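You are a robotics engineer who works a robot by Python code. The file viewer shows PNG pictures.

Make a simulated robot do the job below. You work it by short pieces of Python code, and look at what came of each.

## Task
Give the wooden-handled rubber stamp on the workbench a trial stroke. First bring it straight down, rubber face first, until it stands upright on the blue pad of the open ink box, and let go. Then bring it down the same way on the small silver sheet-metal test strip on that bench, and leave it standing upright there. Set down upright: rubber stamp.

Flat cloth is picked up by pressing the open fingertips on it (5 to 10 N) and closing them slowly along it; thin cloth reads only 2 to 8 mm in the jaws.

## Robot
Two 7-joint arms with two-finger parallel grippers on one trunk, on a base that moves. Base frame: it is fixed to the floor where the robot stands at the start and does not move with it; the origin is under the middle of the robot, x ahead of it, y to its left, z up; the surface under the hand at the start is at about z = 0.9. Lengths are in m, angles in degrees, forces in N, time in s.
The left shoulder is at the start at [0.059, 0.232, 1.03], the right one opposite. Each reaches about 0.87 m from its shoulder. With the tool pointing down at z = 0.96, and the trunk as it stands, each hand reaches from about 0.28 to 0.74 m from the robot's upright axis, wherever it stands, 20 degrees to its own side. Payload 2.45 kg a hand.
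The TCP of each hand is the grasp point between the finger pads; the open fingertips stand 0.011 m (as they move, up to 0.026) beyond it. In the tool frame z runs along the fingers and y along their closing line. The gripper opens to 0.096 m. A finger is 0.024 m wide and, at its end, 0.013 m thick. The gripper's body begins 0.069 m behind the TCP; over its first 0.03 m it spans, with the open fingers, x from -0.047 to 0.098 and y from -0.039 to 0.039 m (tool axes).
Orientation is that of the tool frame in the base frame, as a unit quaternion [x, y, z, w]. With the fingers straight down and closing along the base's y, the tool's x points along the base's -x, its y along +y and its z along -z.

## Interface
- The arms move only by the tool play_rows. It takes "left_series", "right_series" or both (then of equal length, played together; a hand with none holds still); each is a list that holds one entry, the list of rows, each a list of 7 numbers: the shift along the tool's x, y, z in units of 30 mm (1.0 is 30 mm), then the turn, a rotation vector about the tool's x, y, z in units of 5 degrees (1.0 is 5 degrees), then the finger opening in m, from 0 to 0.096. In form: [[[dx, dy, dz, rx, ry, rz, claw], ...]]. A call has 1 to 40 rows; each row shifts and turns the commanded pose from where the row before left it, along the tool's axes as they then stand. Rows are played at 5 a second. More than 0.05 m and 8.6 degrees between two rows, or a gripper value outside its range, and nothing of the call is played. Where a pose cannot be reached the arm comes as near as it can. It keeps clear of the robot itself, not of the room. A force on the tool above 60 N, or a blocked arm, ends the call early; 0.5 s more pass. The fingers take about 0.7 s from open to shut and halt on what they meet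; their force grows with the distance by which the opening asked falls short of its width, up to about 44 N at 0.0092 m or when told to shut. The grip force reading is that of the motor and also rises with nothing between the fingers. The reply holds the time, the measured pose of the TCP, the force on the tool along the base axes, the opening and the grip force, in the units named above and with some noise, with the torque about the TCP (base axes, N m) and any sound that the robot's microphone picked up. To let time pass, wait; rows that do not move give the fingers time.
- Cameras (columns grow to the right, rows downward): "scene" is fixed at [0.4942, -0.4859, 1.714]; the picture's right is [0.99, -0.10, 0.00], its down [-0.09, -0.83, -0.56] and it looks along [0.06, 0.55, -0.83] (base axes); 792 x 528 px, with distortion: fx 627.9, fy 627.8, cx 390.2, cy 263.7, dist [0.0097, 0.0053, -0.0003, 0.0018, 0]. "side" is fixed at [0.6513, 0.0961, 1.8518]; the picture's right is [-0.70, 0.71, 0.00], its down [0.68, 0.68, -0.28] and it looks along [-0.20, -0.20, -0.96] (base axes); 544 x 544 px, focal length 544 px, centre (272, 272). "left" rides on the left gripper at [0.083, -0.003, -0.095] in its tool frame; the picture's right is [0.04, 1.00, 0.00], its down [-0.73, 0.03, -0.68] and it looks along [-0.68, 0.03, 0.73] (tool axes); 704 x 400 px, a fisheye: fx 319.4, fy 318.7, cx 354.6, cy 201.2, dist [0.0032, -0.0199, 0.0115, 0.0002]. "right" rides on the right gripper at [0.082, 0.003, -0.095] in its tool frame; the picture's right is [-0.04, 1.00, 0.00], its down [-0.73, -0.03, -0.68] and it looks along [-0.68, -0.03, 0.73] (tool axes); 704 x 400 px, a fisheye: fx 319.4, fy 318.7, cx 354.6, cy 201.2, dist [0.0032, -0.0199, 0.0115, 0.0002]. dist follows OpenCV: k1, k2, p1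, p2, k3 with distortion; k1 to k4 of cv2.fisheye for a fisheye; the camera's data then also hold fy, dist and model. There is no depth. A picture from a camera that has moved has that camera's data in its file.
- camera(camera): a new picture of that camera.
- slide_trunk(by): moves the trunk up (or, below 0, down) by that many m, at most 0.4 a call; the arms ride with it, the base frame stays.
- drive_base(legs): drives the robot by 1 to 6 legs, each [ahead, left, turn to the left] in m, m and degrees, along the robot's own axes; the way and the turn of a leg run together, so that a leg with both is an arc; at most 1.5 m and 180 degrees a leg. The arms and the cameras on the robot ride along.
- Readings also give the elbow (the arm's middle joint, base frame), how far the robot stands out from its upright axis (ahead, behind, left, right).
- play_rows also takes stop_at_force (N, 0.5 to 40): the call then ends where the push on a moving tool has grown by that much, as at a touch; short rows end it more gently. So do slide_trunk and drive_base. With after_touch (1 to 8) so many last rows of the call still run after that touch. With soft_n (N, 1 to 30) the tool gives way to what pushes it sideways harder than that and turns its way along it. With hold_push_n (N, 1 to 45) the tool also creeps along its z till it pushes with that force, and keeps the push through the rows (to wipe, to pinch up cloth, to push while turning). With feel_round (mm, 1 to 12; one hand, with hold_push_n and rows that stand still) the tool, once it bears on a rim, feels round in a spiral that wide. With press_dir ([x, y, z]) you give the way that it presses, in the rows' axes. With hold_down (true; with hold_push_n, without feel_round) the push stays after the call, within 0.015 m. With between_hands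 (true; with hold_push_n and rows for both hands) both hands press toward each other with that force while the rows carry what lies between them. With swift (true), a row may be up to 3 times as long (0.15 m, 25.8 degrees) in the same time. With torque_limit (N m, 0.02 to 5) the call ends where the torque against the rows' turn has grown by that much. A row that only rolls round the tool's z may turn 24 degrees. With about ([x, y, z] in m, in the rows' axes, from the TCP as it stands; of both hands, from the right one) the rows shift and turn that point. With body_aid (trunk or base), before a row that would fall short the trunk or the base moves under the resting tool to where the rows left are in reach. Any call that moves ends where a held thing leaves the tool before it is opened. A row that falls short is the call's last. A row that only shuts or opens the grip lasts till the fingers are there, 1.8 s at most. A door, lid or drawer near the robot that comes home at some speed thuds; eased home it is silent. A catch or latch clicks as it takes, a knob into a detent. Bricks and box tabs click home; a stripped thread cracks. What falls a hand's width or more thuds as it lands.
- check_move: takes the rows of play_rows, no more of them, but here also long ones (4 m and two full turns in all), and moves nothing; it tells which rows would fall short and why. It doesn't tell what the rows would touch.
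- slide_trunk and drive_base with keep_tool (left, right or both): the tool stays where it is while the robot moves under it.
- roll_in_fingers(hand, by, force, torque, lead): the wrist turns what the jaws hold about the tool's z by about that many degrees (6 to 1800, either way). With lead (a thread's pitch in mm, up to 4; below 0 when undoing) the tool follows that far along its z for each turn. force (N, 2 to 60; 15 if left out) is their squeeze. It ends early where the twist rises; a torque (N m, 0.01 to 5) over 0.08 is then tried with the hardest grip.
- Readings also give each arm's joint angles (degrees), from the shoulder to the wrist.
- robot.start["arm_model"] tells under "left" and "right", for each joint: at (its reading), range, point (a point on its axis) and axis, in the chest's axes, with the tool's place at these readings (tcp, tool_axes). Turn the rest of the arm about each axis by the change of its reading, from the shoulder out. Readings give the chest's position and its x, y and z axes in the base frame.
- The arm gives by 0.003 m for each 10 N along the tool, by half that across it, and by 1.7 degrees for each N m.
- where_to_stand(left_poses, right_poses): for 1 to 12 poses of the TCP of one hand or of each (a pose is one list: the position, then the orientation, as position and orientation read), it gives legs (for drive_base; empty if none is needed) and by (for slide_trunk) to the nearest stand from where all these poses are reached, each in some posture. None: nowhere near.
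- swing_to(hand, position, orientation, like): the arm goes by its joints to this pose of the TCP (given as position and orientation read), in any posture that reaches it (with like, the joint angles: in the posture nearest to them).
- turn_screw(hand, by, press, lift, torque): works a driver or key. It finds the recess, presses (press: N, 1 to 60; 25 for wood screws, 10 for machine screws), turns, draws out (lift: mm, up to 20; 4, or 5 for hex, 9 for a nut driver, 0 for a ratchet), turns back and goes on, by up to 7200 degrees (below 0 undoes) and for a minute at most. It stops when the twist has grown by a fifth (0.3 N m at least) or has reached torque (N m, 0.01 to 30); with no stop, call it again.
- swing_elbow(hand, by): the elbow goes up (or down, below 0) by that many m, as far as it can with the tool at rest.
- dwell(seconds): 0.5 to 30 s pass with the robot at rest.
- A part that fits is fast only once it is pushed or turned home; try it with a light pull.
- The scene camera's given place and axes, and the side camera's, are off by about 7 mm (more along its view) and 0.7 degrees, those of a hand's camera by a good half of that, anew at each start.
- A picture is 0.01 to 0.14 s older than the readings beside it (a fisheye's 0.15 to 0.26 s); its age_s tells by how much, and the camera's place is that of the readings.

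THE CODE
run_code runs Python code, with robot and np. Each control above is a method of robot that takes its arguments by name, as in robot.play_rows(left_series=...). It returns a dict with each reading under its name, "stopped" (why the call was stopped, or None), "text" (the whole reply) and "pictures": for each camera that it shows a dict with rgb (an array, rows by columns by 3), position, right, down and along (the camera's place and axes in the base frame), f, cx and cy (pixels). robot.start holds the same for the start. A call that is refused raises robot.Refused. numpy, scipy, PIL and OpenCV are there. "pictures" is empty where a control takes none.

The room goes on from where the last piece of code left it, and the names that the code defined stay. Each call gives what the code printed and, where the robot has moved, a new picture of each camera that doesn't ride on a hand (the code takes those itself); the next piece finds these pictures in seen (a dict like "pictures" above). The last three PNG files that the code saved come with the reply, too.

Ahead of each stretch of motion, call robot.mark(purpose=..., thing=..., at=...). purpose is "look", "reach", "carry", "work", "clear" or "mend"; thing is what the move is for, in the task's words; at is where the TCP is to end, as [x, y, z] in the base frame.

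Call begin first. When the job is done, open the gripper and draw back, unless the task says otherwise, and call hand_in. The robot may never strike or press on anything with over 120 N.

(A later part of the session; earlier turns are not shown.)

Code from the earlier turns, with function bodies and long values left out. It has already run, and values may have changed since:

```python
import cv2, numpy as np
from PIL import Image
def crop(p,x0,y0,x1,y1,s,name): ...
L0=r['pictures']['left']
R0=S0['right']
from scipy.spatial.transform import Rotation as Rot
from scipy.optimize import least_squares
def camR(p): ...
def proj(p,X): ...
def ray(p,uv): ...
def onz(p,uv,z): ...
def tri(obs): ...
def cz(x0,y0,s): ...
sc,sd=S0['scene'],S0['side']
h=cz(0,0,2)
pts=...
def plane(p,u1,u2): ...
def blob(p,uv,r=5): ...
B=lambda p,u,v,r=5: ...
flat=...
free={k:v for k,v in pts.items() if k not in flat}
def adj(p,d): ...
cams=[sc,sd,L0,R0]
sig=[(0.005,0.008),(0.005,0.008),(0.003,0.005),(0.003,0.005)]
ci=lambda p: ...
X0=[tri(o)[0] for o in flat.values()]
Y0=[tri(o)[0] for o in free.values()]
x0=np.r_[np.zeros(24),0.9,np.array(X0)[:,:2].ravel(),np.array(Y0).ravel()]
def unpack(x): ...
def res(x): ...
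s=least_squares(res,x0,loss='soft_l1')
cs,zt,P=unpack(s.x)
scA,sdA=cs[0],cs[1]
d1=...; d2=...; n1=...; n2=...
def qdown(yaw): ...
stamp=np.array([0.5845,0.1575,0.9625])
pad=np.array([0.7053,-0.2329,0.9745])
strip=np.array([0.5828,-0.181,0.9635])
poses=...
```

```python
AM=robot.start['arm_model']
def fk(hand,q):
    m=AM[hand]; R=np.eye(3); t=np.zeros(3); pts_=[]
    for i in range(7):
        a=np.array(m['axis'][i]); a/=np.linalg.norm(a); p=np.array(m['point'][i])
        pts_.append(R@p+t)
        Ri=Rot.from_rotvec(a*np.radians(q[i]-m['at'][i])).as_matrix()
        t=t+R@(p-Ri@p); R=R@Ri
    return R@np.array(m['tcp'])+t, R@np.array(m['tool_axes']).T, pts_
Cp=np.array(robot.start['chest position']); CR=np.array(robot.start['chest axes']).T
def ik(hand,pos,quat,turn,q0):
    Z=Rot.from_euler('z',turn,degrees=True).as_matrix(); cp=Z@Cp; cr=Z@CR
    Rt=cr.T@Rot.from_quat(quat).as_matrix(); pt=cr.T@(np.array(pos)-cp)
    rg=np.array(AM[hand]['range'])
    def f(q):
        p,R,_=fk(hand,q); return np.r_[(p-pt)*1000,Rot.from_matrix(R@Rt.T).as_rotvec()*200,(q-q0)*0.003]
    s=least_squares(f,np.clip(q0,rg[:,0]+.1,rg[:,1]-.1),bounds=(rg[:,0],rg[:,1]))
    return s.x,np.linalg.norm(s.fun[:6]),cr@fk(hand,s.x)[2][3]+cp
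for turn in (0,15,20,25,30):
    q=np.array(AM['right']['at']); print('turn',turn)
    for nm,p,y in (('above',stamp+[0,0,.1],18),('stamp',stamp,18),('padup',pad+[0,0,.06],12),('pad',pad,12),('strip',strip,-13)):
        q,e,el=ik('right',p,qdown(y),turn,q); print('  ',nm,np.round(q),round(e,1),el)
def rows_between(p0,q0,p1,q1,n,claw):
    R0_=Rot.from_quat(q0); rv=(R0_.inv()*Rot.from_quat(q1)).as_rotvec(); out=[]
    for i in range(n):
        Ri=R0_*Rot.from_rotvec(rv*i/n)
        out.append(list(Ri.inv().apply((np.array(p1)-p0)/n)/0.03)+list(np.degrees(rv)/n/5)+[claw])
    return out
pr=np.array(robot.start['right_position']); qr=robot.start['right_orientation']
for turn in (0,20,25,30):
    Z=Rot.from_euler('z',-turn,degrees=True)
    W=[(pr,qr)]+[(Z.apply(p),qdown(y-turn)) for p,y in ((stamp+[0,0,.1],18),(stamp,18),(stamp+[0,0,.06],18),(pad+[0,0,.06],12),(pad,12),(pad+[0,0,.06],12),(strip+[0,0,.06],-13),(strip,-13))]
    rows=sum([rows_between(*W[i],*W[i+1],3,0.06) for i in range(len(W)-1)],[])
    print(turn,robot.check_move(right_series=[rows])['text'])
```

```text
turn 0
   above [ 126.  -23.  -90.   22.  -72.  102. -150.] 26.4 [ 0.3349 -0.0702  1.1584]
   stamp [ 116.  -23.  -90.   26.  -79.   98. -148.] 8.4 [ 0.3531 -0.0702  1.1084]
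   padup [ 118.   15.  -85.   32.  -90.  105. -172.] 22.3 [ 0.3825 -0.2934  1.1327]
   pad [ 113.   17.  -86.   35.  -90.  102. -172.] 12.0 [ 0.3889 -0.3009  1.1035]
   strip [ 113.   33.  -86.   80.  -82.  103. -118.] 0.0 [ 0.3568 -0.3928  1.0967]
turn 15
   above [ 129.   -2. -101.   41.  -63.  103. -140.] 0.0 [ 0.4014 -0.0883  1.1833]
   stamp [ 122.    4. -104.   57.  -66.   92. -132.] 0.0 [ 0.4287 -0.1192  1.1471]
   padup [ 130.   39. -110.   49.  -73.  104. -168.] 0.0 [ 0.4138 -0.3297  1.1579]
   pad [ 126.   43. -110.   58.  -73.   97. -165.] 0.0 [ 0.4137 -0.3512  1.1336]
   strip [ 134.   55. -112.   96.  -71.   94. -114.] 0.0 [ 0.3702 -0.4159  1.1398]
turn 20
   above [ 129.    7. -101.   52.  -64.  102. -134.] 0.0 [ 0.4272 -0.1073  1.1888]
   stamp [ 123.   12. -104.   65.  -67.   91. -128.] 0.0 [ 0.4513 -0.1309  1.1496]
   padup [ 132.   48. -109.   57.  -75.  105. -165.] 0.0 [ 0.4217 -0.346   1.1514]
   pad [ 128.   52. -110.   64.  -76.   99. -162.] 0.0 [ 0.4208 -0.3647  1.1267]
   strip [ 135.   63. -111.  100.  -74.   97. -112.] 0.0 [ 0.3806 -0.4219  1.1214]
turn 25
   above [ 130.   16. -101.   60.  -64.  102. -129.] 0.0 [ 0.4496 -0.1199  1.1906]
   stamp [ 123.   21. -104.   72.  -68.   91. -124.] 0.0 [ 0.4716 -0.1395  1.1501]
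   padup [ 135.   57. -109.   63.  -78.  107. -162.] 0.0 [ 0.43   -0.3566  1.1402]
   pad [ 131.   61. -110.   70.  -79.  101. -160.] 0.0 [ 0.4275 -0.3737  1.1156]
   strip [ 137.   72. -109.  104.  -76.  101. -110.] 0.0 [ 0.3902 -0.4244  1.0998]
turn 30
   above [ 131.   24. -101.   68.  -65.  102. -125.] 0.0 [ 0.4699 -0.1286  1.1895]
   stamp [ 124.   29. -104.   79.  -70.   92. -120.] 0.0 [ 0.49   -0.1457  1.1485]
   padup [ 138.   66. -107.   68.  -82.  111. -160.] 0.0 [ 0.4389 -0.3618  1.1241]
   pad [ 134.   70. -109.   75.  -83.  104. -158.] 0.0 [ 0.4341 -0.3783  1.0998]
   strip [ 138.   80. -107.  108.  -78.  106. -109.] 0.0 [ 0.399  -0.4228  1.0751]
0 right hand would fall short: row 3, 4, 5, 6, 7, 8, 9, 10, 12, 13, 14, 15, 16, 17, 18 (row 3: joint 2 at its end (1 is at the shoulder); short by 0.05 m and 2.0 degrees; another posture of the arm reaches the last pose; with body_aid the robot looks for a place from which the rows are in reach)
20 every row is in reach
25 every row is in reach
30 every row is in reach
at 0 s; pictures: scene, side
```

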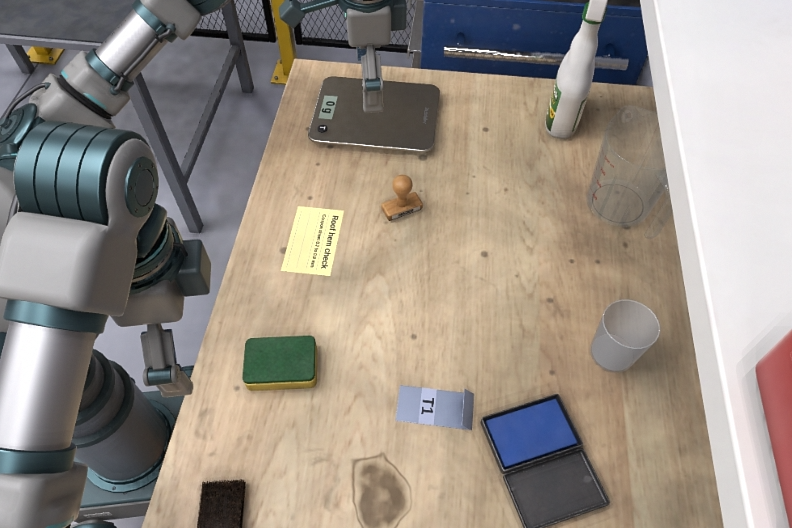

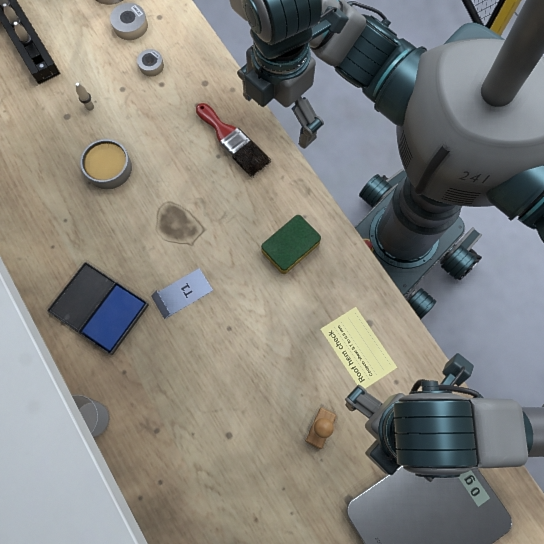

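```python
robot.mark(purpose='reach',thing='wooden-handled rubber stamp',at=[0.5845,0.1575,0.9625])
r=robot.drive_base(legs=[[0,0,25]])
print(r['text'])
last=r
R1=robot.camera(camera='right')['pictures']['right']
Image.fromarray(R1['rgb']).resize((1408,800),Image.BICUBIC).save('r0.png')
```

```text
t: 1.9
left_position: [0.4003, 0.4219, 1.131]
left_orientation: [-0.221, 0.975, 0.0, -0.001]
left_force: [-0.2, 0.2, 0.1]
left_ft_torque: [0.0, 0.0, 0.01]
left_grip_width: 0.0959
left_gripper_force: 0.0
left_joint angles: [133.3, 31.9, -88.7, 71.8, -68.2, 115.3, -134.8]
left_elbow: [0.1213, 0.487, 1.1944]
right_position: [0.3817, -0.0256, 1.1866]
right_orientation: [-0.221, 0.975, 0.001, -0.001]
right_force: [0.4, 0.5, -0.1]
right_ft_torque: [0.02, -0.01, -0.01]
right_grip_width: 0.0959
right_gripper_force: 0.0
right_joint angles: [151.5, 43.6, -85.8, 103.7, -41.4, 115.2, -106.8]
right_elbow: [0.4013, -0.3032, 1.2397]
trunk travel left (down, up): [-0.2, 0.367]
robot x, y, heading: [-0.0014, 0.0014, 25.5]
stands out: [0.597, 0.295, 0.457, 0.516]
chest position: [0.0393, 0.0195, 1.0324]
chest axes: [[0.8852, 0.4228, -0.1938], [-0.431, 0.9024, 0.0002], [0.1749, 0.0834, 0.981]]
at 2 s; pictures: scene, side, r0.png
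```

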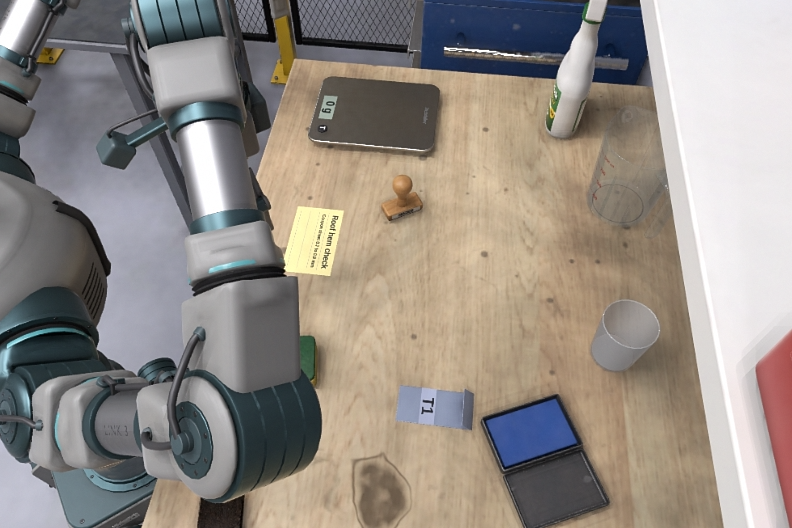

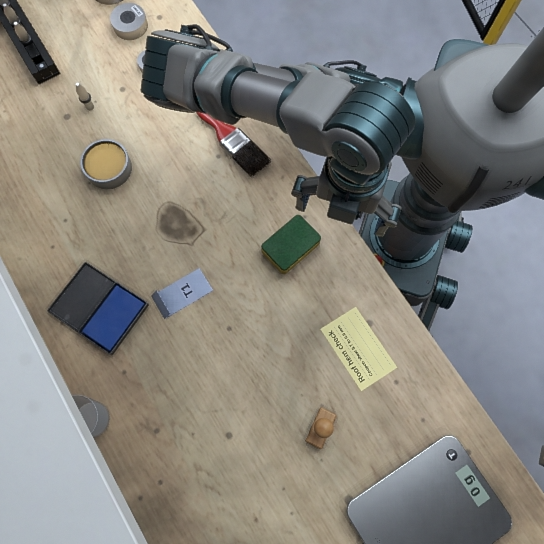

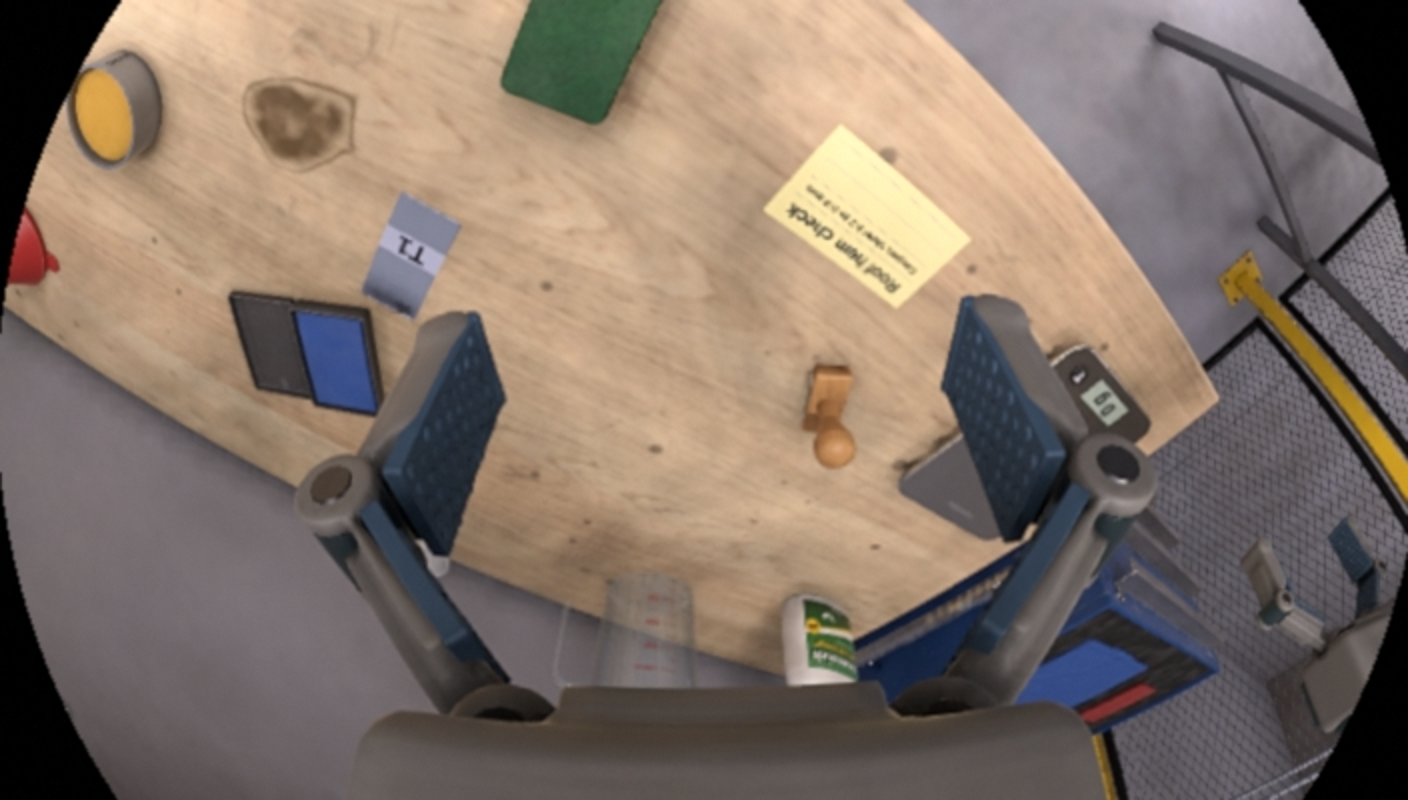

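```python
from scipy.spatial.transform import Slerp
from math import comb
def pose(r): return np.array(r['right_position']),np.array(r['right_orientation'])
def mkrows(p0,q0,Ps,Qs,claws):
    out=[]; p=np.array(p0,float); R=Rot.from_quat(q0)
    for P_,Q_,c in zip(Ps,Qs,claws):
        Rn=Rot.from_quat(Q_)
        out.append([float(v) for v in list(R.inv().apply(P_-p)/0.03)+list(np.degrees((R.inv()*Rn).as_rotvec())/5)+[c]])
        p=np.array(P_); R=Rn
    return out
def curve(p0,q0,ctrl,q1,n,c0,c1,rot_span=(0,1)):
    C=np.array([p0]+list(ctrl),float); m=len(C)-1
    u=np.linspace(0,1,400); Bz=sum(comb(m,i)*((1-u)**(m-i)*u**i)[:,None]*C[i] for i in range(m+1))
    L=np.r_[0,np.cumsum(np.linalg.norm(np.diff(Bz,axis=0),axis=1))]
    t=np.arange(1,n+1)/n; s=0.5-0.5*np.cos(np.pi*t)
    Ps=np.stack([np.interp(s*L[-1],L,Bz[:,k]) for k in range(3)],1)
    sr=np.clip((s-rot_span[0])/(rot_span[1]-rot_span[0]),0,1)
    Qs=Slerp([0,1],Rot.from_quat([q0,q1]))(sr).as_quat()
    return mkrows(p0,q0,Ps,Qs,c0+(c1-c0)*s),Ps
def show(r):
    print({k:r[k] for k in ('t','stopped','right_position','right_orientation','right_force','right_ft_torque','right_grip_width','right_gripper_force','right_joint angles')})
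    R=Rot.from_quat(r['right_orientation']).as_matrix(); print('tool z',R[:,2],'yaw',np.degrees(np.arctan2(-R[1,0],-R[0,0])))
p0,q0=pose(last)
pre=stamp+[0,0,0.06]
rows,Ps=curve(p0,q0,[pre+[-0.03,-0.03,0.07],pre],qdown(17.8),13,0.096,0.062)
print(np.abs(np.array(rows)[:,:3]).max(), np.linalg.norm(np.array(rows)[:,:3],axis=1).max()*0.03)
c=robot.check_move(right_series=[rows])['text']; print(c)
assert 'every row' in c
robot.mark(purpose='reach',thing='wooden-handled rubber stamp',at=[float(v) for v in stamp])
last=robot.play_rows(right_series=[rows]); show(last)
R2=robot.camera(camera='right')['pictures']['right']
Image.fromarray(R2['rgb']).resize((1408,800),Image.BICUBIC).save('r0.png')
```

```text
1.0770127155665545 0.03885761912173544
every row is in reach
{'t': 5.5, 'stopped': None, 'right_position': [0.5844, 0.1569, 1.0226], 'right_orientation': [-0.155, 0.988, -0.001, 0.0], 'right_force': [-0.2, 0.3, -0.2], 'right_ft_torque': [-0.03, -0.01, 0.02], 'right_grip_width': 0.0628, 'right_gripper_force': 0.2, 'right_joint angles': [130.2, 19.7, -104.0, 68.5, -63.8, 96.7, -125.4]}
tool z [ 0.0003 -0.002  -1.    ] yaw 17.83205593392489
at 6 s; pictures: scene, side, r0.png
```

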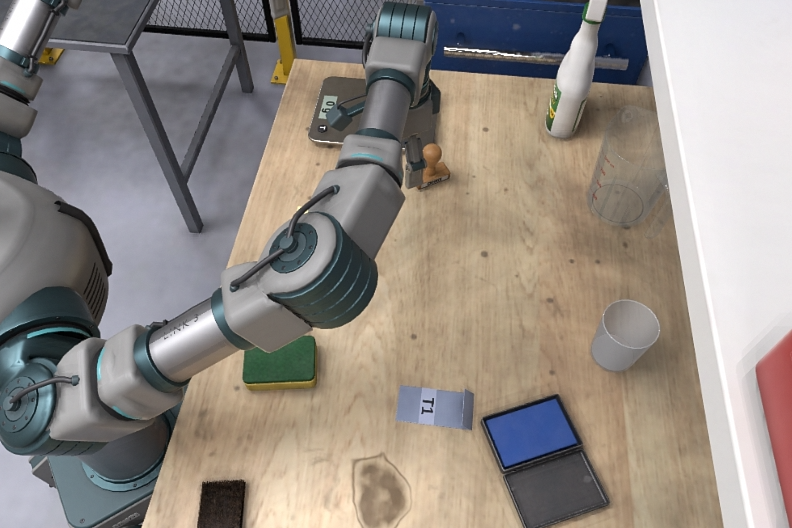

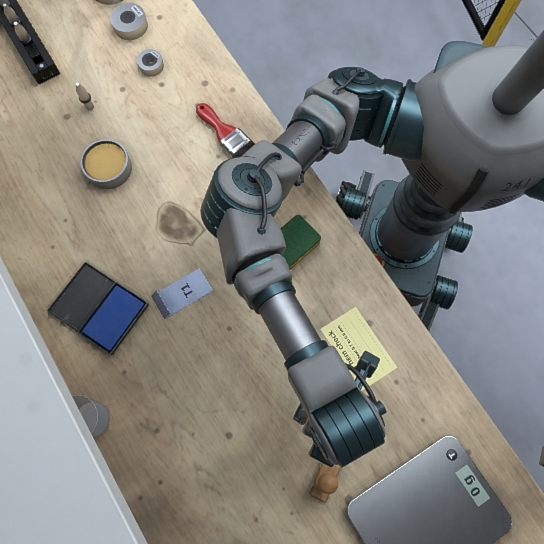

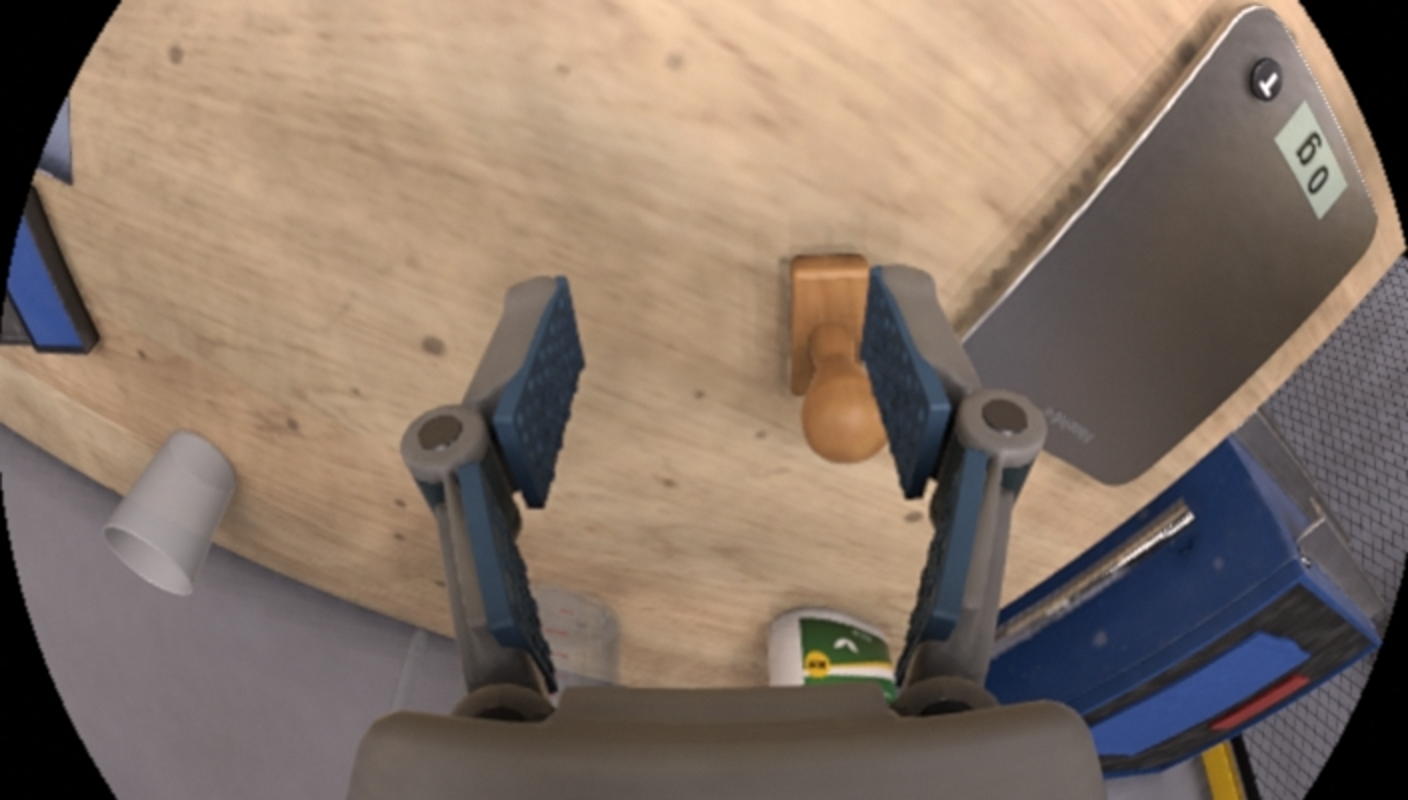

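```python
print(last['text'])
sc2=robot.camera(camera='scene')['pictures']['scene']; sd2=robot.camera(camera='side')['pictures']['side']
R2b=robot.camera(camera='right')['pictures']['right']
print(np.abs(R2b['rgb'].astype(int)-R2['rgb']).mean(), np.abs(R2b['rgb'].astype(int)-R2['rgb'])[120:240,390:450].mean())
crop(sc2,390,125,480,205,10,'a.png')
crop(sd2,285,445,365,525,10,'b.png')
crop(R2b,370,110,480,250,7,'r0.png')
```

```text
t: 5.5
left_position: [0.4004, 0.4222, 1.1307]
left_orientation: [-0.221, 0.975, 0.0, -0.001]
left_force: [0.3, -0.3, -0.2]
left_ft_torque: [-0.02, 0.0, -0.01]
left_grip_width: 0.0959
left_gripper_force: 0.0
left_joint angles: [133.7, 31.9, -88.5, 71.8, -68.1, 115.5, -134.7]
left_elbow: [0.1178, 0.488, 1.1952]
right_position: [0.5844, 0.1569, 1.0226]
right_orientation: [-0.155, 0.988, -0.001, 0.0]
right_force: [-0.2, 0.3, -0.2]
right_ft_torque: [-0.03, -0.01, 0.02]
right_grip_width: 0.0628
right_gripper_force: 0.2
right_joint angles: [130.2, 19.7, -104.0, 68.5, -63.8, 96.7, -125.4]
right_elbow: [0.457, -0.1358, 1.1828]
right joints allow a turn about the tool's z of: [310.0, -50.0]
trunk travel left (down, up): [-0.2, 0.367]
robot x, y, heading: [-0.0015, 0.0015, 25.5]
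stands out: [0.648, 0.294, 0.458, 0.397]
chest position: [0.0414, 0.0212, 1.0311]
chest axes: [[0.8849, 0.4218, -0.1977], [-0.4304, 0.9026, -0.0006], [0.1782, 0.0856, 0.9803]]
0.9378397253787879 0.9363425925925926
at 6 s; pictures: a.png, b.png, r0.png
```

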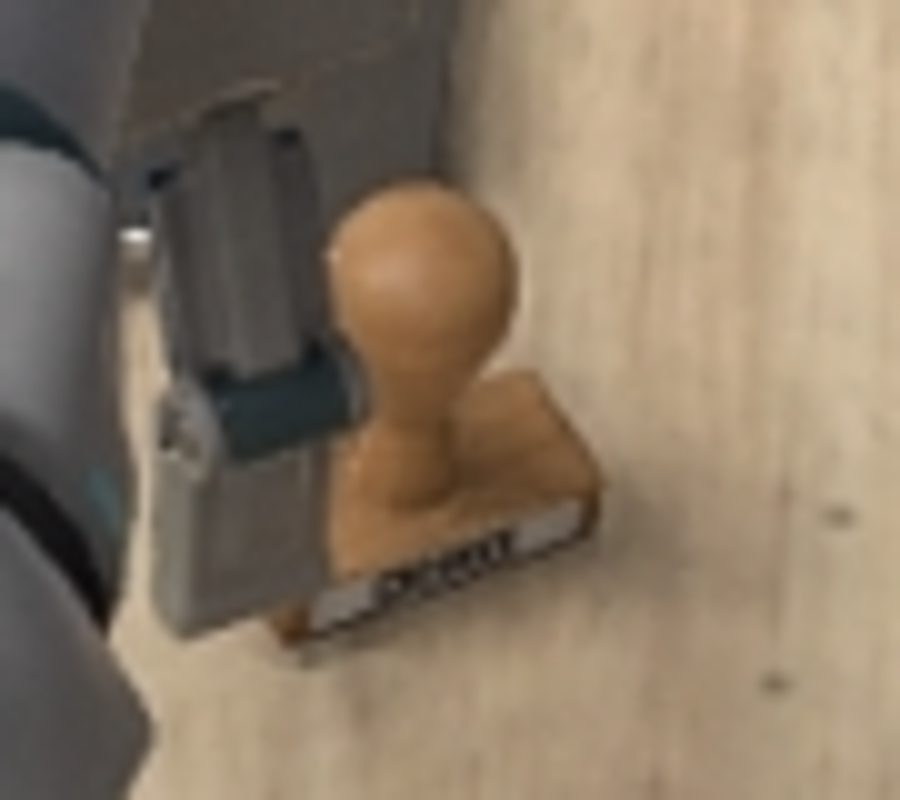

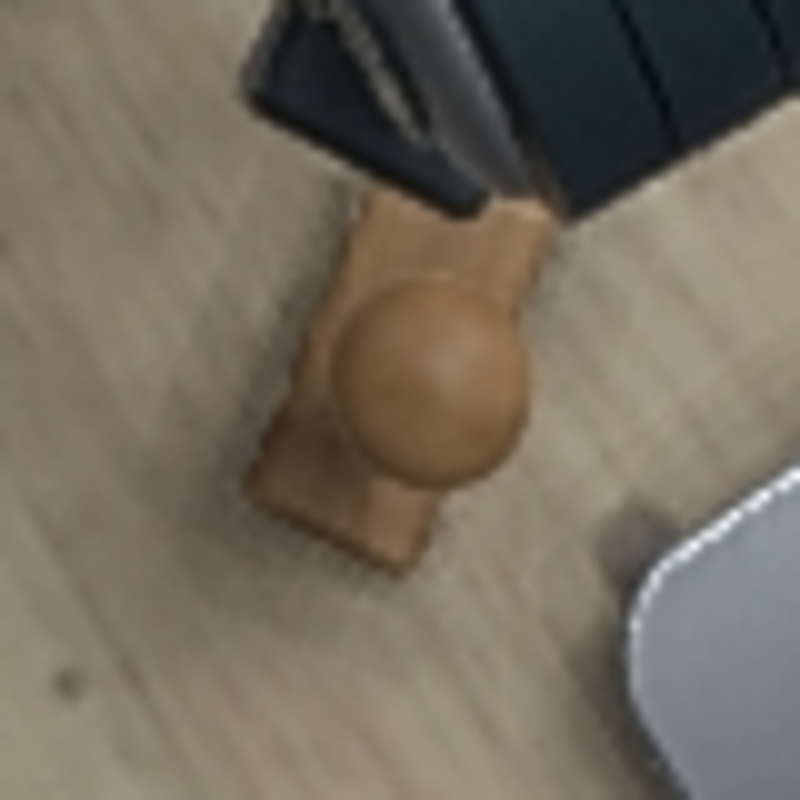

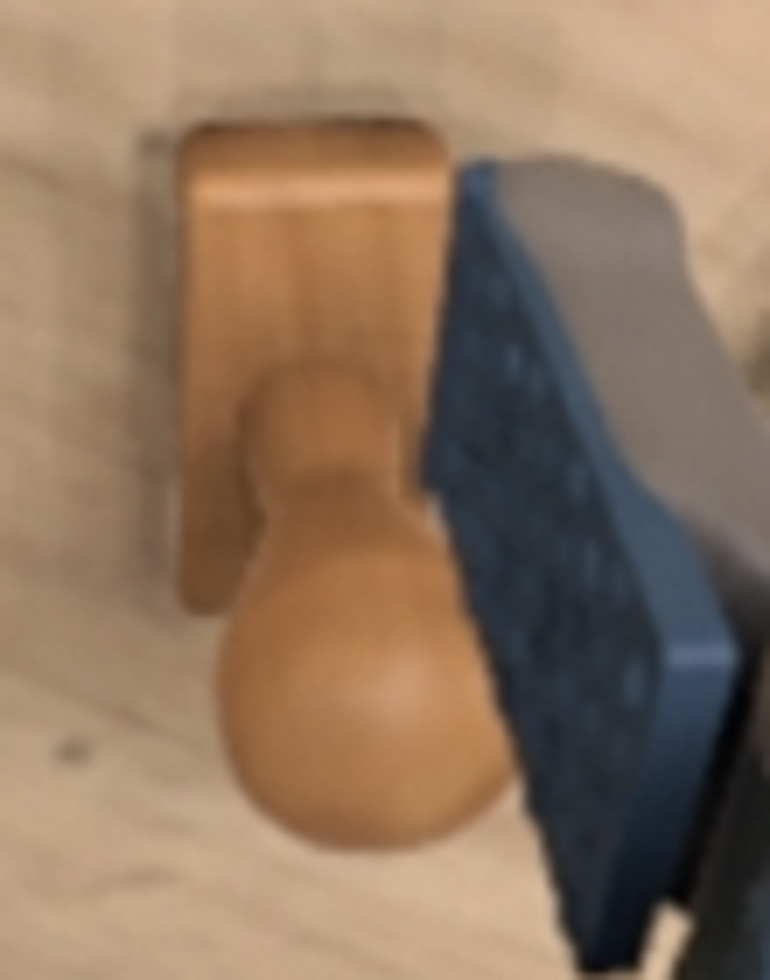

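```python
R2=R2b
flat['k6']=[flat['k6'][0],flat['k6'][2]]; flat['k8']=flat['k8'][:2]
flat['k1']+=[B(R1,546,286,4),B(R2,176,54,6)]
flat['k2']+=[B(R1,655,449,4),B(R2,433,345,8)]
flat['k3']+=[B(R1,971,268,4)]
flat['k5']+=[B(R1,875,546,4),B(R2,912,517,5)]
flat['k6']+=[B(R2,669,483,5)]
flat['k8']+=[B(R2,400,503,4)]
flat['k11']=[B(sc,935,386,3),B(R2,699,394,4),B(L0,651,333,3),(sd2,blob(sd2,cz(285,445,10)(67,686),3))]
flat['k12']=[B(sc,947,353,3),B(R2,761,434,4),B(L0,705,356,3)]
flat['n1']+=[(R1,h(971,239))]; flat['n2']+=[(R1,h(841,124))]; flat['n3']+=[(R1,h(764,210))]; flat['n4']+=[(R1,h(898,309))]
flat['strip_nl']=flat['strip_nl']+[(R1,h(461,225))]; flat['strip_nr']=flat['strip_nr']+[(R1,h(402,193))]
free['knob']=free['knob']+[(R1,h(834,447))]
a2=cz(390,125,10); b2=cz(285,445,10); c2=cz(370,110,7)
free['knob2']=[(sc2,a2(422,276)),(sd2,b2(432,383)),(R2,c2(377,693))]
def adjT(p,d):
    R=camR(p); q=dict(p); q['position']=p['position']+R.T@d[:3]
    q['right'],q['down'],q['along']=Rot.from_rotvec(d[3:]).as_matrix()@R; return q
grp=[[sc,sc2],[sd,sd2],[L0],[R0,R1,R2]]
def gi(p):
    return [i for i,g in enumerate(grp) if any(c is p for c in g)][0]
def fit():
    global cal,P,zt
    X0=[tri(o)[0] for o in flat.values()]; Y0=[tri(o)[0] for o in free.values()]
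    x0=np.r_[np.zeros(24),0.9,np.array(X0)[:,:2].ravel(),np.array(Y0).ravel()]
    def un(x):
        z=x[24]; F=x[25:25+2*len(flat)].reshape(-1,2); G=x[25+2*len(flat):].reshape(-1,3)
        P={k:np.r_[f,z] for k,f in zip(flat,F)}; P.update({k:g for k,g in zip(free,G)})
        C={id(c):adjT(c,x[6*i:6*i+6]) for i,g in enumerate(grp) for c in g}
        return C,z,P
    def res(x):
        C,z,P=un(x); r=[]
        for k,o in {**flat,**free}.items():
            for p,uv in o: r+=list((proj(C[id(p)],P[k])[0]-uv)/0.5)
        for i in range(4): r+=list(x[6*i:6*i+3]/sig[i][0])+list(x[6*i+3:6*i+6]/sig[i][1])
        return np.array(r)
    s=least_squares(res,x0,loss='soft_l1',x_scale=0.001,max_nfev=40); C,zt,P=un(s.x); cal=s.x[:24].reshape(4,6)
    print(zt,cal)
    for k,o in {**flat,**free}.items(): print(k,P[k],[tuple(np.round(proj(C[id(p)],P[k])[0]-uv,1).tolist()) for p,uv in o])
fit()
R2A=adjT(R2,cal[3]); scA=adjT(sc,cal[0]); sdA=adjT(sd,cal[1])
print('base corners',[onz(R2A,c2(*u),0.914) for u in [(187,195),(450,192),(180,612)]],[onz(sdA,b2(*u),0.914) for u in [(242,490),(404,578),(556,212)]])
# finger symmetry check in tool frame
pT,qT=pose(last); RT=Rot.from_quat(qT)
for nm,uv in (('Ltip',h(566,278)),('Rtip',h(870,268)),('Lpin',h(439,432)),('Rpin',h(1001,414))):
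    d=RT.inv().apply(ray(R2A,uv)); o=RT.inv().apply(R2A['position']-pT); print(nm,o+d*(0.012-o[0])/d[0])
```

```text
0.9030842621333273 [[-0.0023 -0.0001  0.0176 -0.0039 -0.0055 -0.0039]
 [ 0.0076 -0.0031 -0.0022  0.0032 -0.006  -0.0021]
 [ 0.0026 -0.0021 -0.0041 -0.0033 -0.0068 -0.0041]
 [-0.0005  0.0028  0.003   0.0004  0.0016  0.0008]]
k1 [ 0.573  -0.0699  0.9031] [(0.1, -0.2), (0.1, -0.2), (-0.4, -0.3), (0.1, 0.2), (-0.1, 0.2), (0.1, 0.0)]
k2 [0.7002 0.0587 0.9031] [(0.1, 0.1), (-0.0, -0.2), (0.1, 0.1), (0.0, 0.0)]
k3 [0.4364 0.2017 0.9031] [(0.1, -0.2), (0.1, -0.0), (-0.1, -0.1)]
k4 [ 0.3262 -0.1214  0.9031] [(0.4, -0.1), (-0.1, -0.4)]
k5 [0.7544 0.3264 0.9031] [(0.1, -0.2), (0.3, 0.1), (0.2, -0.2), (-0.5, -0.3)]
k6 [0.7606 0.1836 0.9031] [(0.3, 0.0), (0.1, -0.1), (-0.0, -0.2)]
k7 [ 0.7538 -0.1444  0.9031] [(-0.0, -0.3), (-0.1, -0.3), (-0.1, 0.3)]
k8 [0.8299 0.0317 0.9031] [(-0.0, -0.0), (-0.1, 0.0), (0.1, -0.2)]
k9 [ 0.2589 -0.4628  0.9031] [(-0.1, 0.1), (-0.0, -0.1)]
k10 [ 0.3218 -0.5229  0.9031] [(0.1, 0.1), (-0.1, 0.0)]
n1 [0.4163 0.1864 0.9031] [(0.1, 0.1), (-0.1, -0.1), (0.1, 0.1), (0.2, -0.0)]
n2 [0.387  0.063  0.9031] [(-0.4, -0.4), (-0.1, -0.2), (-0.3, 0.1), (0.0, 0.2)]
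n3 [0.461  0.0458 0.9031] [(-0.0, 0.1), (0.1, 0.3), (-0.0, -0.6), (-0.1, 0.2)]
n4 [0.4901 0.17   0.9031] [(0.0, -0.4), (-0.3, 0.0), (-0.0, -0.2)]
strip_nl [ 0.5445 -0.1412  0.9031] [(-0.3, 0.2), (0.1, 0.3), (0.5, 0.4), (0.1, 0.3), (-0.3, -0.5)]
strip_nr [ 0.5339 -0.1885  0.9031] [(0.3, -0.3), (-0.2, 0.1), (0.1, 0.1), (0.0, -0.5), (-0.5, -0.3)]
k11 [0.6957 0.1834 0.9031] [(0.2, -0.2), (0.2, 0.1), (0.2, -0.1), (-7.9, -24.2)]
k12 [0.7129 0.2183 0.9031] [(0.1, -0.2), (-0.1, -0.1), (0.0, -0.0)]
strip_fl [ 0.6413 -0.1638  0.9038] [(-0.2, -0.0), (-0.2, 0.1)]
strip_fr [ 0.6297 -0.2124  0.9021] [(-0.1, -0.0), (-0.1, 0.0)]
hem_l [ 0.6284 -0.1612  0.9173] [(0.1, 0.0), (0.1, -0.1)]
hem_r [ 0.6167 -0.2097  0.915 ] [(0.0, 0.0), (0.1, -0.0)]
pad_nl [ 0.6473 -0.2063  0.9134] [(-0.3, 0.3), (0.0, 0.3), (0.1, 0.4)]
pad_fl [ 0.7453 -0.1868  0.9163] [(0.5, -0.1), (0.1, -0.5), (0.2, -0.2)]
pad_fr [ 0.7578 -0.2467  0.9133] [(0.1, -0.3), (-0.2, -0.2), (0.0, -0.5)]
pad_nr [ 0.6596 -0.2671  0.9137] [(-0.3, 0.2), (-0.1, 0.2), (0.2, 0.3)]
knob [0.5837 0.1604 0.9641] [(0.2, 0.4), (0.1, -0.0), (-0.0, -0.2), (-0.3, 0.3), (0.6, 0.3)]
st_nl [0.55   0.1646 0.9148] [(-0.5, 0.3), (0.4, 0.6), (-0.2, 0.2)]
st_nr [0.5589 0.1386 0.9163] [(-0.2, 0.3), (0.4, 0.0), (-0.0, 0.3)]
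st_fl [0.6066 0.1837 0.9171] [(-0.9, 0.2), (-0.1, 0.3), (-0.1, 0.2)]
st_fr [0.6164 0.1555 0.9195] [(0.1, 0.0), (0.0, -0.0)]
knob2 [0.6384 0.221  0.9647] [(-0.1, 0.6), (0.5, 0.1), (-0.1, 0.2)]
base corners [array([0.6186, 0.199 , 0.914 ]), array([0.6096, 0.2263, 0.914 ]), array([0.6755, 0.219 , 0.914 ])] [array([0.6718, 0.2164, 0.914 ]), array([0.6631, 0.244 , 0.914 ]), array([0.6051, 0.224 , 0.914 ])]
Ltip [ 0.012  -0.029   0.0177]
Rtip [0.012  0.0347 0.018 ]
Lpin [ 0.012  -0.0427 -0.0274]
Rpin [ 0.012   0.0483 -0.0266]
at 6 s; pictures: none, as the robot has not moved
```

```python
def pin(p,u,v): return blob(p,h(u,v),9)
sym=[(R0,robot.start,'right',h(474,313),h(962,297)),(R0,robot.start,'right',h(331,485),h(1119,464)),
     (R2,last,'right',h(566,278),h(870,268)),(R2,last,'right',h(439,432),h(1001,414)),
     (L0,robot.start,'left',h(470,319),h(944,332)),(L0,robot.start,'left',h(326,483),h(1082,499))]
flat['k11']=flat['k11'][:3]
def fit(verbose=True):
    global cal,P,zt
    X0=[tri(o)[0] for o in flat.values()]; Y0=[tri(o)[0] for o in free.values()]
    x0=np.r_[np.zeros(24),0.9,np.array(X0)[:,:2].ravel(),np.array(Y0).ravel()]
    def un(x):
        z=x[24]; F=x[25:25+2*len(flat)].reshape(-1,2); G=x[25+2*len(flat):].reshape(-1,3)
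        P={k:np.r_[f,z] for k,f in zip(flat,F)}; P.update({k:g for k,g in zip(free,G)})
        C={id(c):adjT(c,x[6*i:6*i+6]) for i,g in enumerate(grp) for c in g}
        return C,z,P
    def symres(C):
        out=[]
        for p,r,hand,u1,u2 in sym:
            RT=Rot.from_quat(r[hand+'_orientation']); o=RT.inv().apply(C[id(p)]['position']-np.array(r[hand+'_position'])); pp=[]
            for uv in (u1,u2):
                d=RT.inv().apply(ray(C[id(p)],uv)); pp.append(o+d*(0.012-o[0])/d[0])
            out+=[(pp[0][1]+pp[1][1])/2/0.0004,(pp[0][2]-pp[1][2])/0.001]
        return out
    def res(x):
        C,z,P=un(x); r=[]
        for k,o in {**flat,**free}.items():
            for p,uv in o: r+=list((proj(C[id(p)],P[k])[0]-uv)/0.5)
        for i in range(4): r+=list(x[6*i:6*i+3]/sig[i][0])+list(x[6*i+3:6*i+6]/sig[i][1])
        return np.array(r+symres(C))
    s=least_squares(res,x0,loss='soft_l1',x_scale=0.001,max_nfev=40); C,zt,P=un(s.x); cal=s.x[:24].reshape(4,6)
    print(zt,cal,np.round(symres(C),1))
    for k,o in {**flat,**free}.items(): print(k,P[k],np.round(max(np.abs(proj(C[id(p)],P[k])[0]-uv).max() for p,uv in o),1))
fit()
R2A=adjT(R2,cal[3]); scA=adjT(sc,cal[0]); sdA=adjT(sd,cal[1])
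print('base corners',[onz(R2A,c2(*u),zt+0.014) for u in [(187,195),(450,192),(180,612)]],[onz(sdA,b2(*u),zt+0.014) for u in [(242,490),(404,578),(556,212)]])
print('knob diam', 2*160/7/319*np.linalg.norm(P['knob2']-R2A['position']))
```

```text
0.9026220529438658 [[-0.0021  0.0012  0.0166 -0.0036 -0.006  -0.0053]
 [ 0.0061 -0.0041 -0.002   0.0036 -0.0062 -0.0032]
 [ 0.0004 -0.0014 -0.0036 -0.0043 -0.0075 -0.0058]
 [-0.0026  0.0027  0.0032 -0.      0.0011 -0.0007]] [-2.2 -0.  -1.1  0.2  2.3 -0.1  1.9 -0.6  0.4 -0.1  0.   0.2]
k1 [ 0.5733 -0.0716  0.9026] 0.4
k2 [0.7007 0.0569 0.9026] 0.3
k3 [0.4371 0.2004 0.9026] 0.2
k4 [ 0.3263 -0.1228  0.9026] 0.3
k5 [0.7554 0.3247 0.9026] 0.6
k6 [0.7614 0.1817 0.9026] 0.2
k7 [ 0.7542 -0.1464  0.9026] 0.4
k8 [0.8305 0.0298 0.9026] 0.1
k9 [ 0.2586 -0.4643  0.9026] 0.1
k10 [ 0.3215 -0.5243  0.9026] 0.2
n1 [0.4169 0.1852 0.9026] 0.3
n2 [0.3875 0.0617 0.9026] 0.4
n3 [0.4616 0.0444 0.9026] 0.5
n4 [0.4908 0.1687 0.9026] 0.5
strip_nl [ 0.5448 -0.1429  0.9026] 0.6
strip_nr [ 0.5341 -0.1901  0.9026] 0.5
k11 [0.6964 0.1813 0.9026] 0.2
k12 [0.7137 0.2165 0.9026] 0.1
strip_fl [ 0.6416 -0.1656  0.9032] 0.2
strip_fr [ 0.6299 -0.2142  0.9015] 0.1
hem_l [ 0.6287 -0.163   0.9167] 0.1
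hem_r [ 0.6169 -0.2115  0.9144] 0.1
pad_nl [ 0.6475 -0.2081  0.9127] 0.5
pad_fl [ 0.7456 -0.1888  0.9156] 0.5
pad_fr [ 0.7581 -0.2487  0.9126] 0.4
pad_nr [ 0.6597 -0.2689  0.913 ] 0.3
knob [0.5843 0.1586 0.964 ] 0.7
st_nl [0.5506 0.1628 0.9146] 0.5
st_nr [0.5596 0.1369 0.9161] 0.4
st_fl [0.6073 0.182  0.9168] 0.9
st_fr [0.6171 0.154  0.9189] 0.0
knob2 [0.6392 0.2193 0.9643] 0.6
base corners [array([0.6176, 0.1963, 0.9166]), array([0.6088, 0.2233, 0.9166]), array([0.6737, 0.2161, 0.9166])] [array([0.6724, 0.2145, 0.9166]), array([0.6638, 0.242 , 0.9166]), array([0.606 , 0.2221, 0.9166])]
knob diam 0.031430150092186346
at 6 s; pictures: none, as the robot has not moved
```

```python
G=np.array([0.6395,0.2193,0.966])
p0,q0=pose(last)
rows,Ps=curve(p0,q0,[[G[0],G[1],1.03],[G[0],G[1],1.02],[G[0],G[1],1.02],G],qdown(18.3),11,0.062,0.062)
print(Ps-G)
c=robot.check_move(right_series=[rows])['text']; print(c)
assert 'every row' in c
robot.mark(purpose='reach',thing='wooden-handled rubber stamp',at=[float(v) for v in G])
last=robot.play_rows(right_series=[rows]); show(last)
R3=robot.camera(camera='right')['pictures']['right']; r3=last
Image.fromarray(R3['rgb']).resize((1408,800),Image.BICUBIC).save('r0.png')
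print(proj(adjT(R3,cal[3]),P['knob2'])*2+1)
```

```text
[[-0.0533 -0.0604  0.0568]
 [-0.0481 -0.0545  0.0575]
 [-0.0399 -0.0452  0.0583]
 [-0.0293 -0.0332  0.059 ]
 [-0.0172 -0.0195  0.0588]
 [-0.005  -0.0056  0.055 ]
 [-0.0003 -0.0003  0.0391]
 [-0.     -0.      0.0231]
 [-0.     -0.      0.0106]
 [-0.     -0.      0.0027]
 [ 0.      0.      0.    ]]
every row is in reach
{'t': 8.7, 'stopped': None, 'right_position': [0.6386, 0.2187, 0.9676], 'right_orientation': [-0.155, 0.988, 0.0, -0.001], 'right_force': [-0.6, -0.4, 1.1], 'right_ft_torque': [-0.02, 0.02, -0.03], 'right_grip_width': 0.0628, 'right_gripper_force': 0.1, 'right_joint angles': [120.0, 4.4, -104.8, 39.4, -68.0, 96.1, -138.7]}
tool z [-0.002  -0.0003 -1.    ] yaw 17.832091019167773
[[725.2586 359.9275]]
at 9 s; pictures: scene, side, r0.png
```

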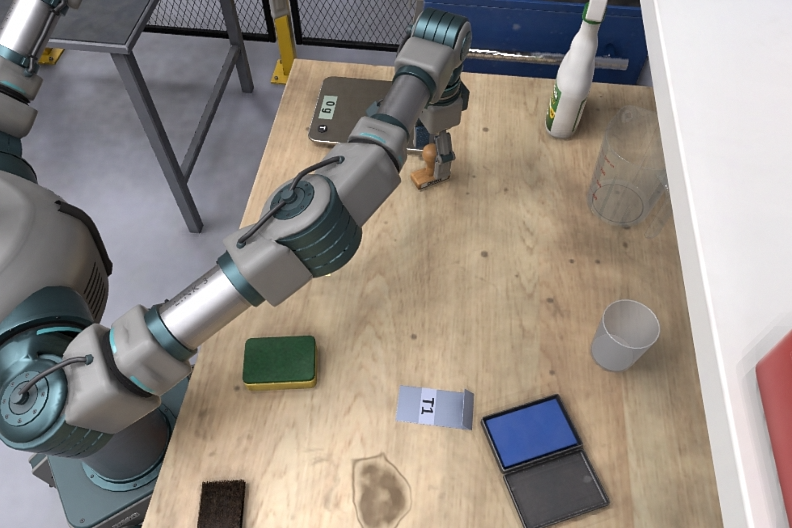

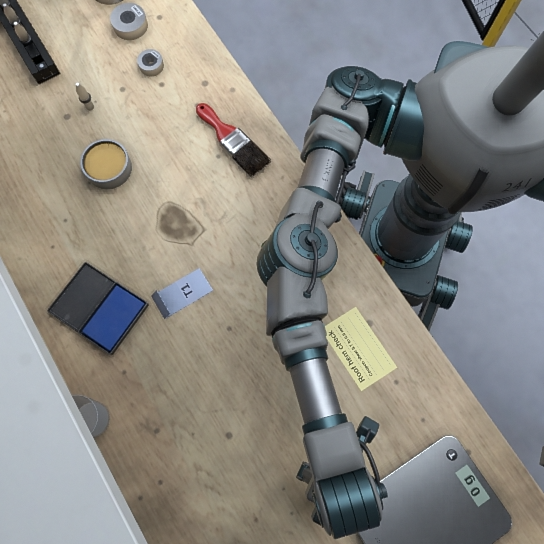

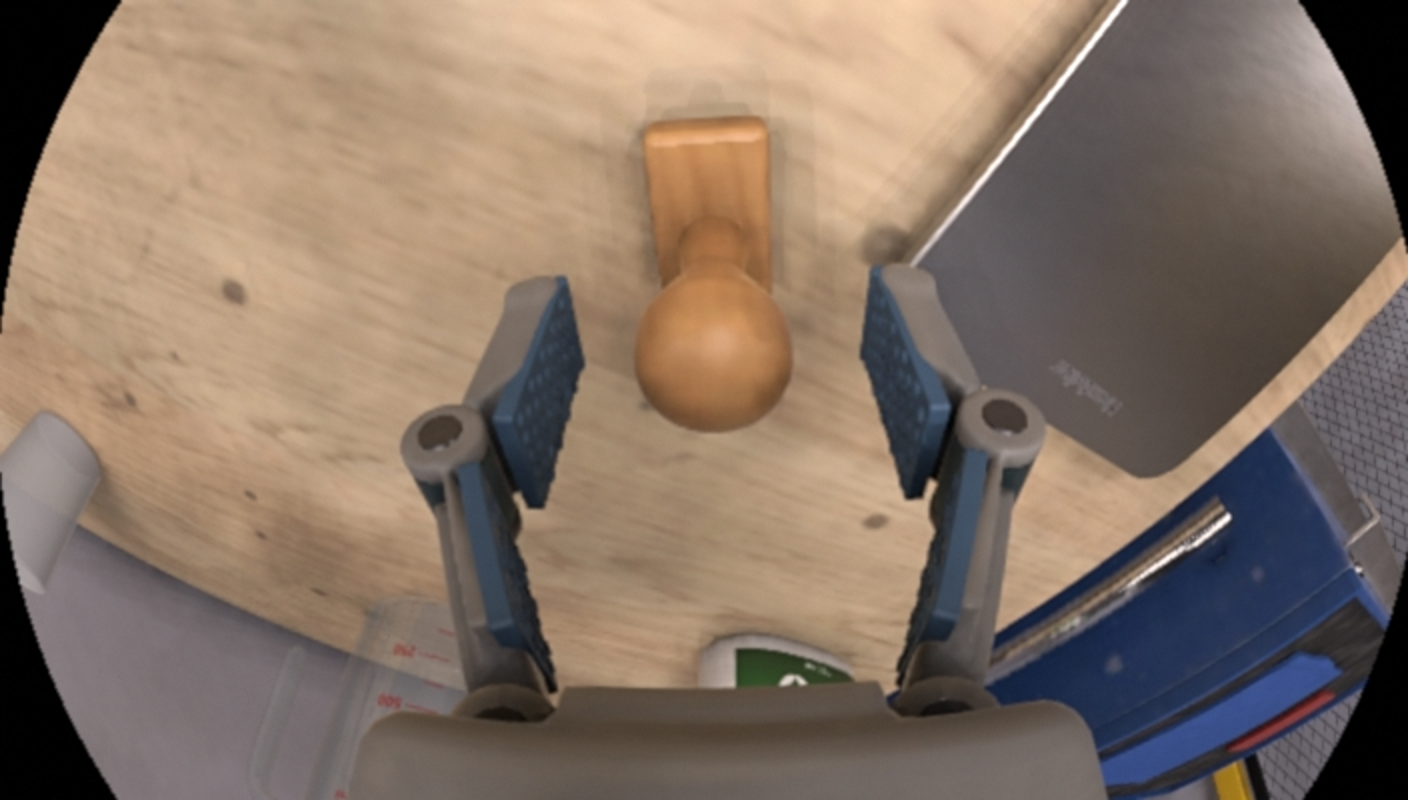

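```python
def tool(r,X): return Rot.from_quat(r['right_orientation']).inv().apply(np.array(X)-np.array(r['right_position']))
R3A=adjT(R3,cal[3])
for D in (0.031,0.0315,0.032):
    k=R3A['position']+ray(R3A,h(714,353))*(D/2)/np.sin(157/4/319.4); print(D,k,tool(last,k))
k,e=tri([(R3A,h(714,353)),(R2A,c2(377,693))]); print(k,e,tool(last,k))
for nm,uv in (('k2',(234,292)),('k5',(876,521)),('k8',(261,535))):
    print(nm,onz(R3A,blob(R3,h(*uv),6),zt)-P[nm])
print([tool(last,onz(R3A,h(*u),zt+0.0145)) for u in [(644,140),(768,136),(660,285),(772,290)]])
s3=robot.camera(camera='scene')['pictures']['scene']
crop(s3,390,125,480,205,10,'a.png')
```

```text
0.031 [0.6395 0.2171 0.9625] [-0.0004 -0.0018  0.0051]
0.0315 [0.6407 0.2175 0.9609] [-0.0016 -0.0018  0.0067]
0.032 [0.6419 0.2178 0.9593] [-0.0029 -0.0019  0.0083]
[0.6324 0.215  0.972 ] [array([-0.1,  0.2]), array([ 0. , -0.1])] [ 0.007  -0.0016 -0.0044]
k2 [-0.0008 -0.      0.    ]
k5 [-0.0014 -0.0033  0.    ]
k8 [ 0.0354 -0.0047  0.    ]
[array([ 0.0286, -0.0168,  0.0505]), array([0.0284, 0.0122, 0.0505]), array([-0.0123, -0.0163,  0.0504]), array([-0.0151,  0.0135,  0.0505])]
at 9 s; pictures: a.png
```

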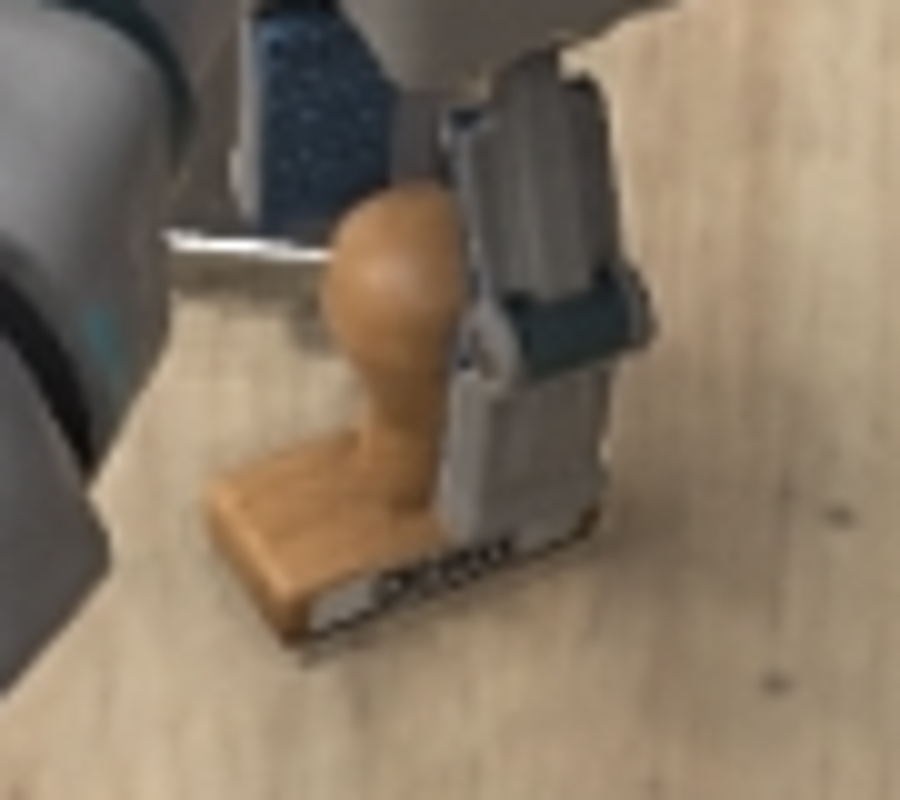

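```python
robot.mark(purpose='reach',thing='wooden-handled rubber stamp',at=[0.6392,0.217,0.967])
rows=[[0,-0.03,0,0,0,0,0.050],[0,-0.03,0,0,0,0,0.040],[0,0,0,0,0,0,0.033],[0,0,0,0,0,0,0.027],[0,0,0,0,0,0,0.021]]
last=robot.play_rows(right_series=[rows]); show(last); rg=last
R4=robot.camera(camera='right')['pictures']['right']
Image.fromarray(R4['rgb']).resize((1408,800),Image.BICUBIC).save('r0.png')
```

```text
{'t': 10.9, 'stopped': None, 'right_position': [0.6401, 0.2183, 0.9684], 'right_orientation': [-0.157, 0.988, 0.0, 0.0], 'right_force': [0.3, -0.9, 2.6], 'right_ft_torque': [-0.02, 0.03, 0.04], 'right_grip_width': 0.0308, 'right_gripper_force': 39.8, 'right_joint angles': [120.1, 4.6, -104.7, 39.6, -68.1, 96.2, -138.9]}
tool z [ 0.  0. -1.] yaw 18.05839769344007
at 11 s; pictures: scene, side, r0.png
```

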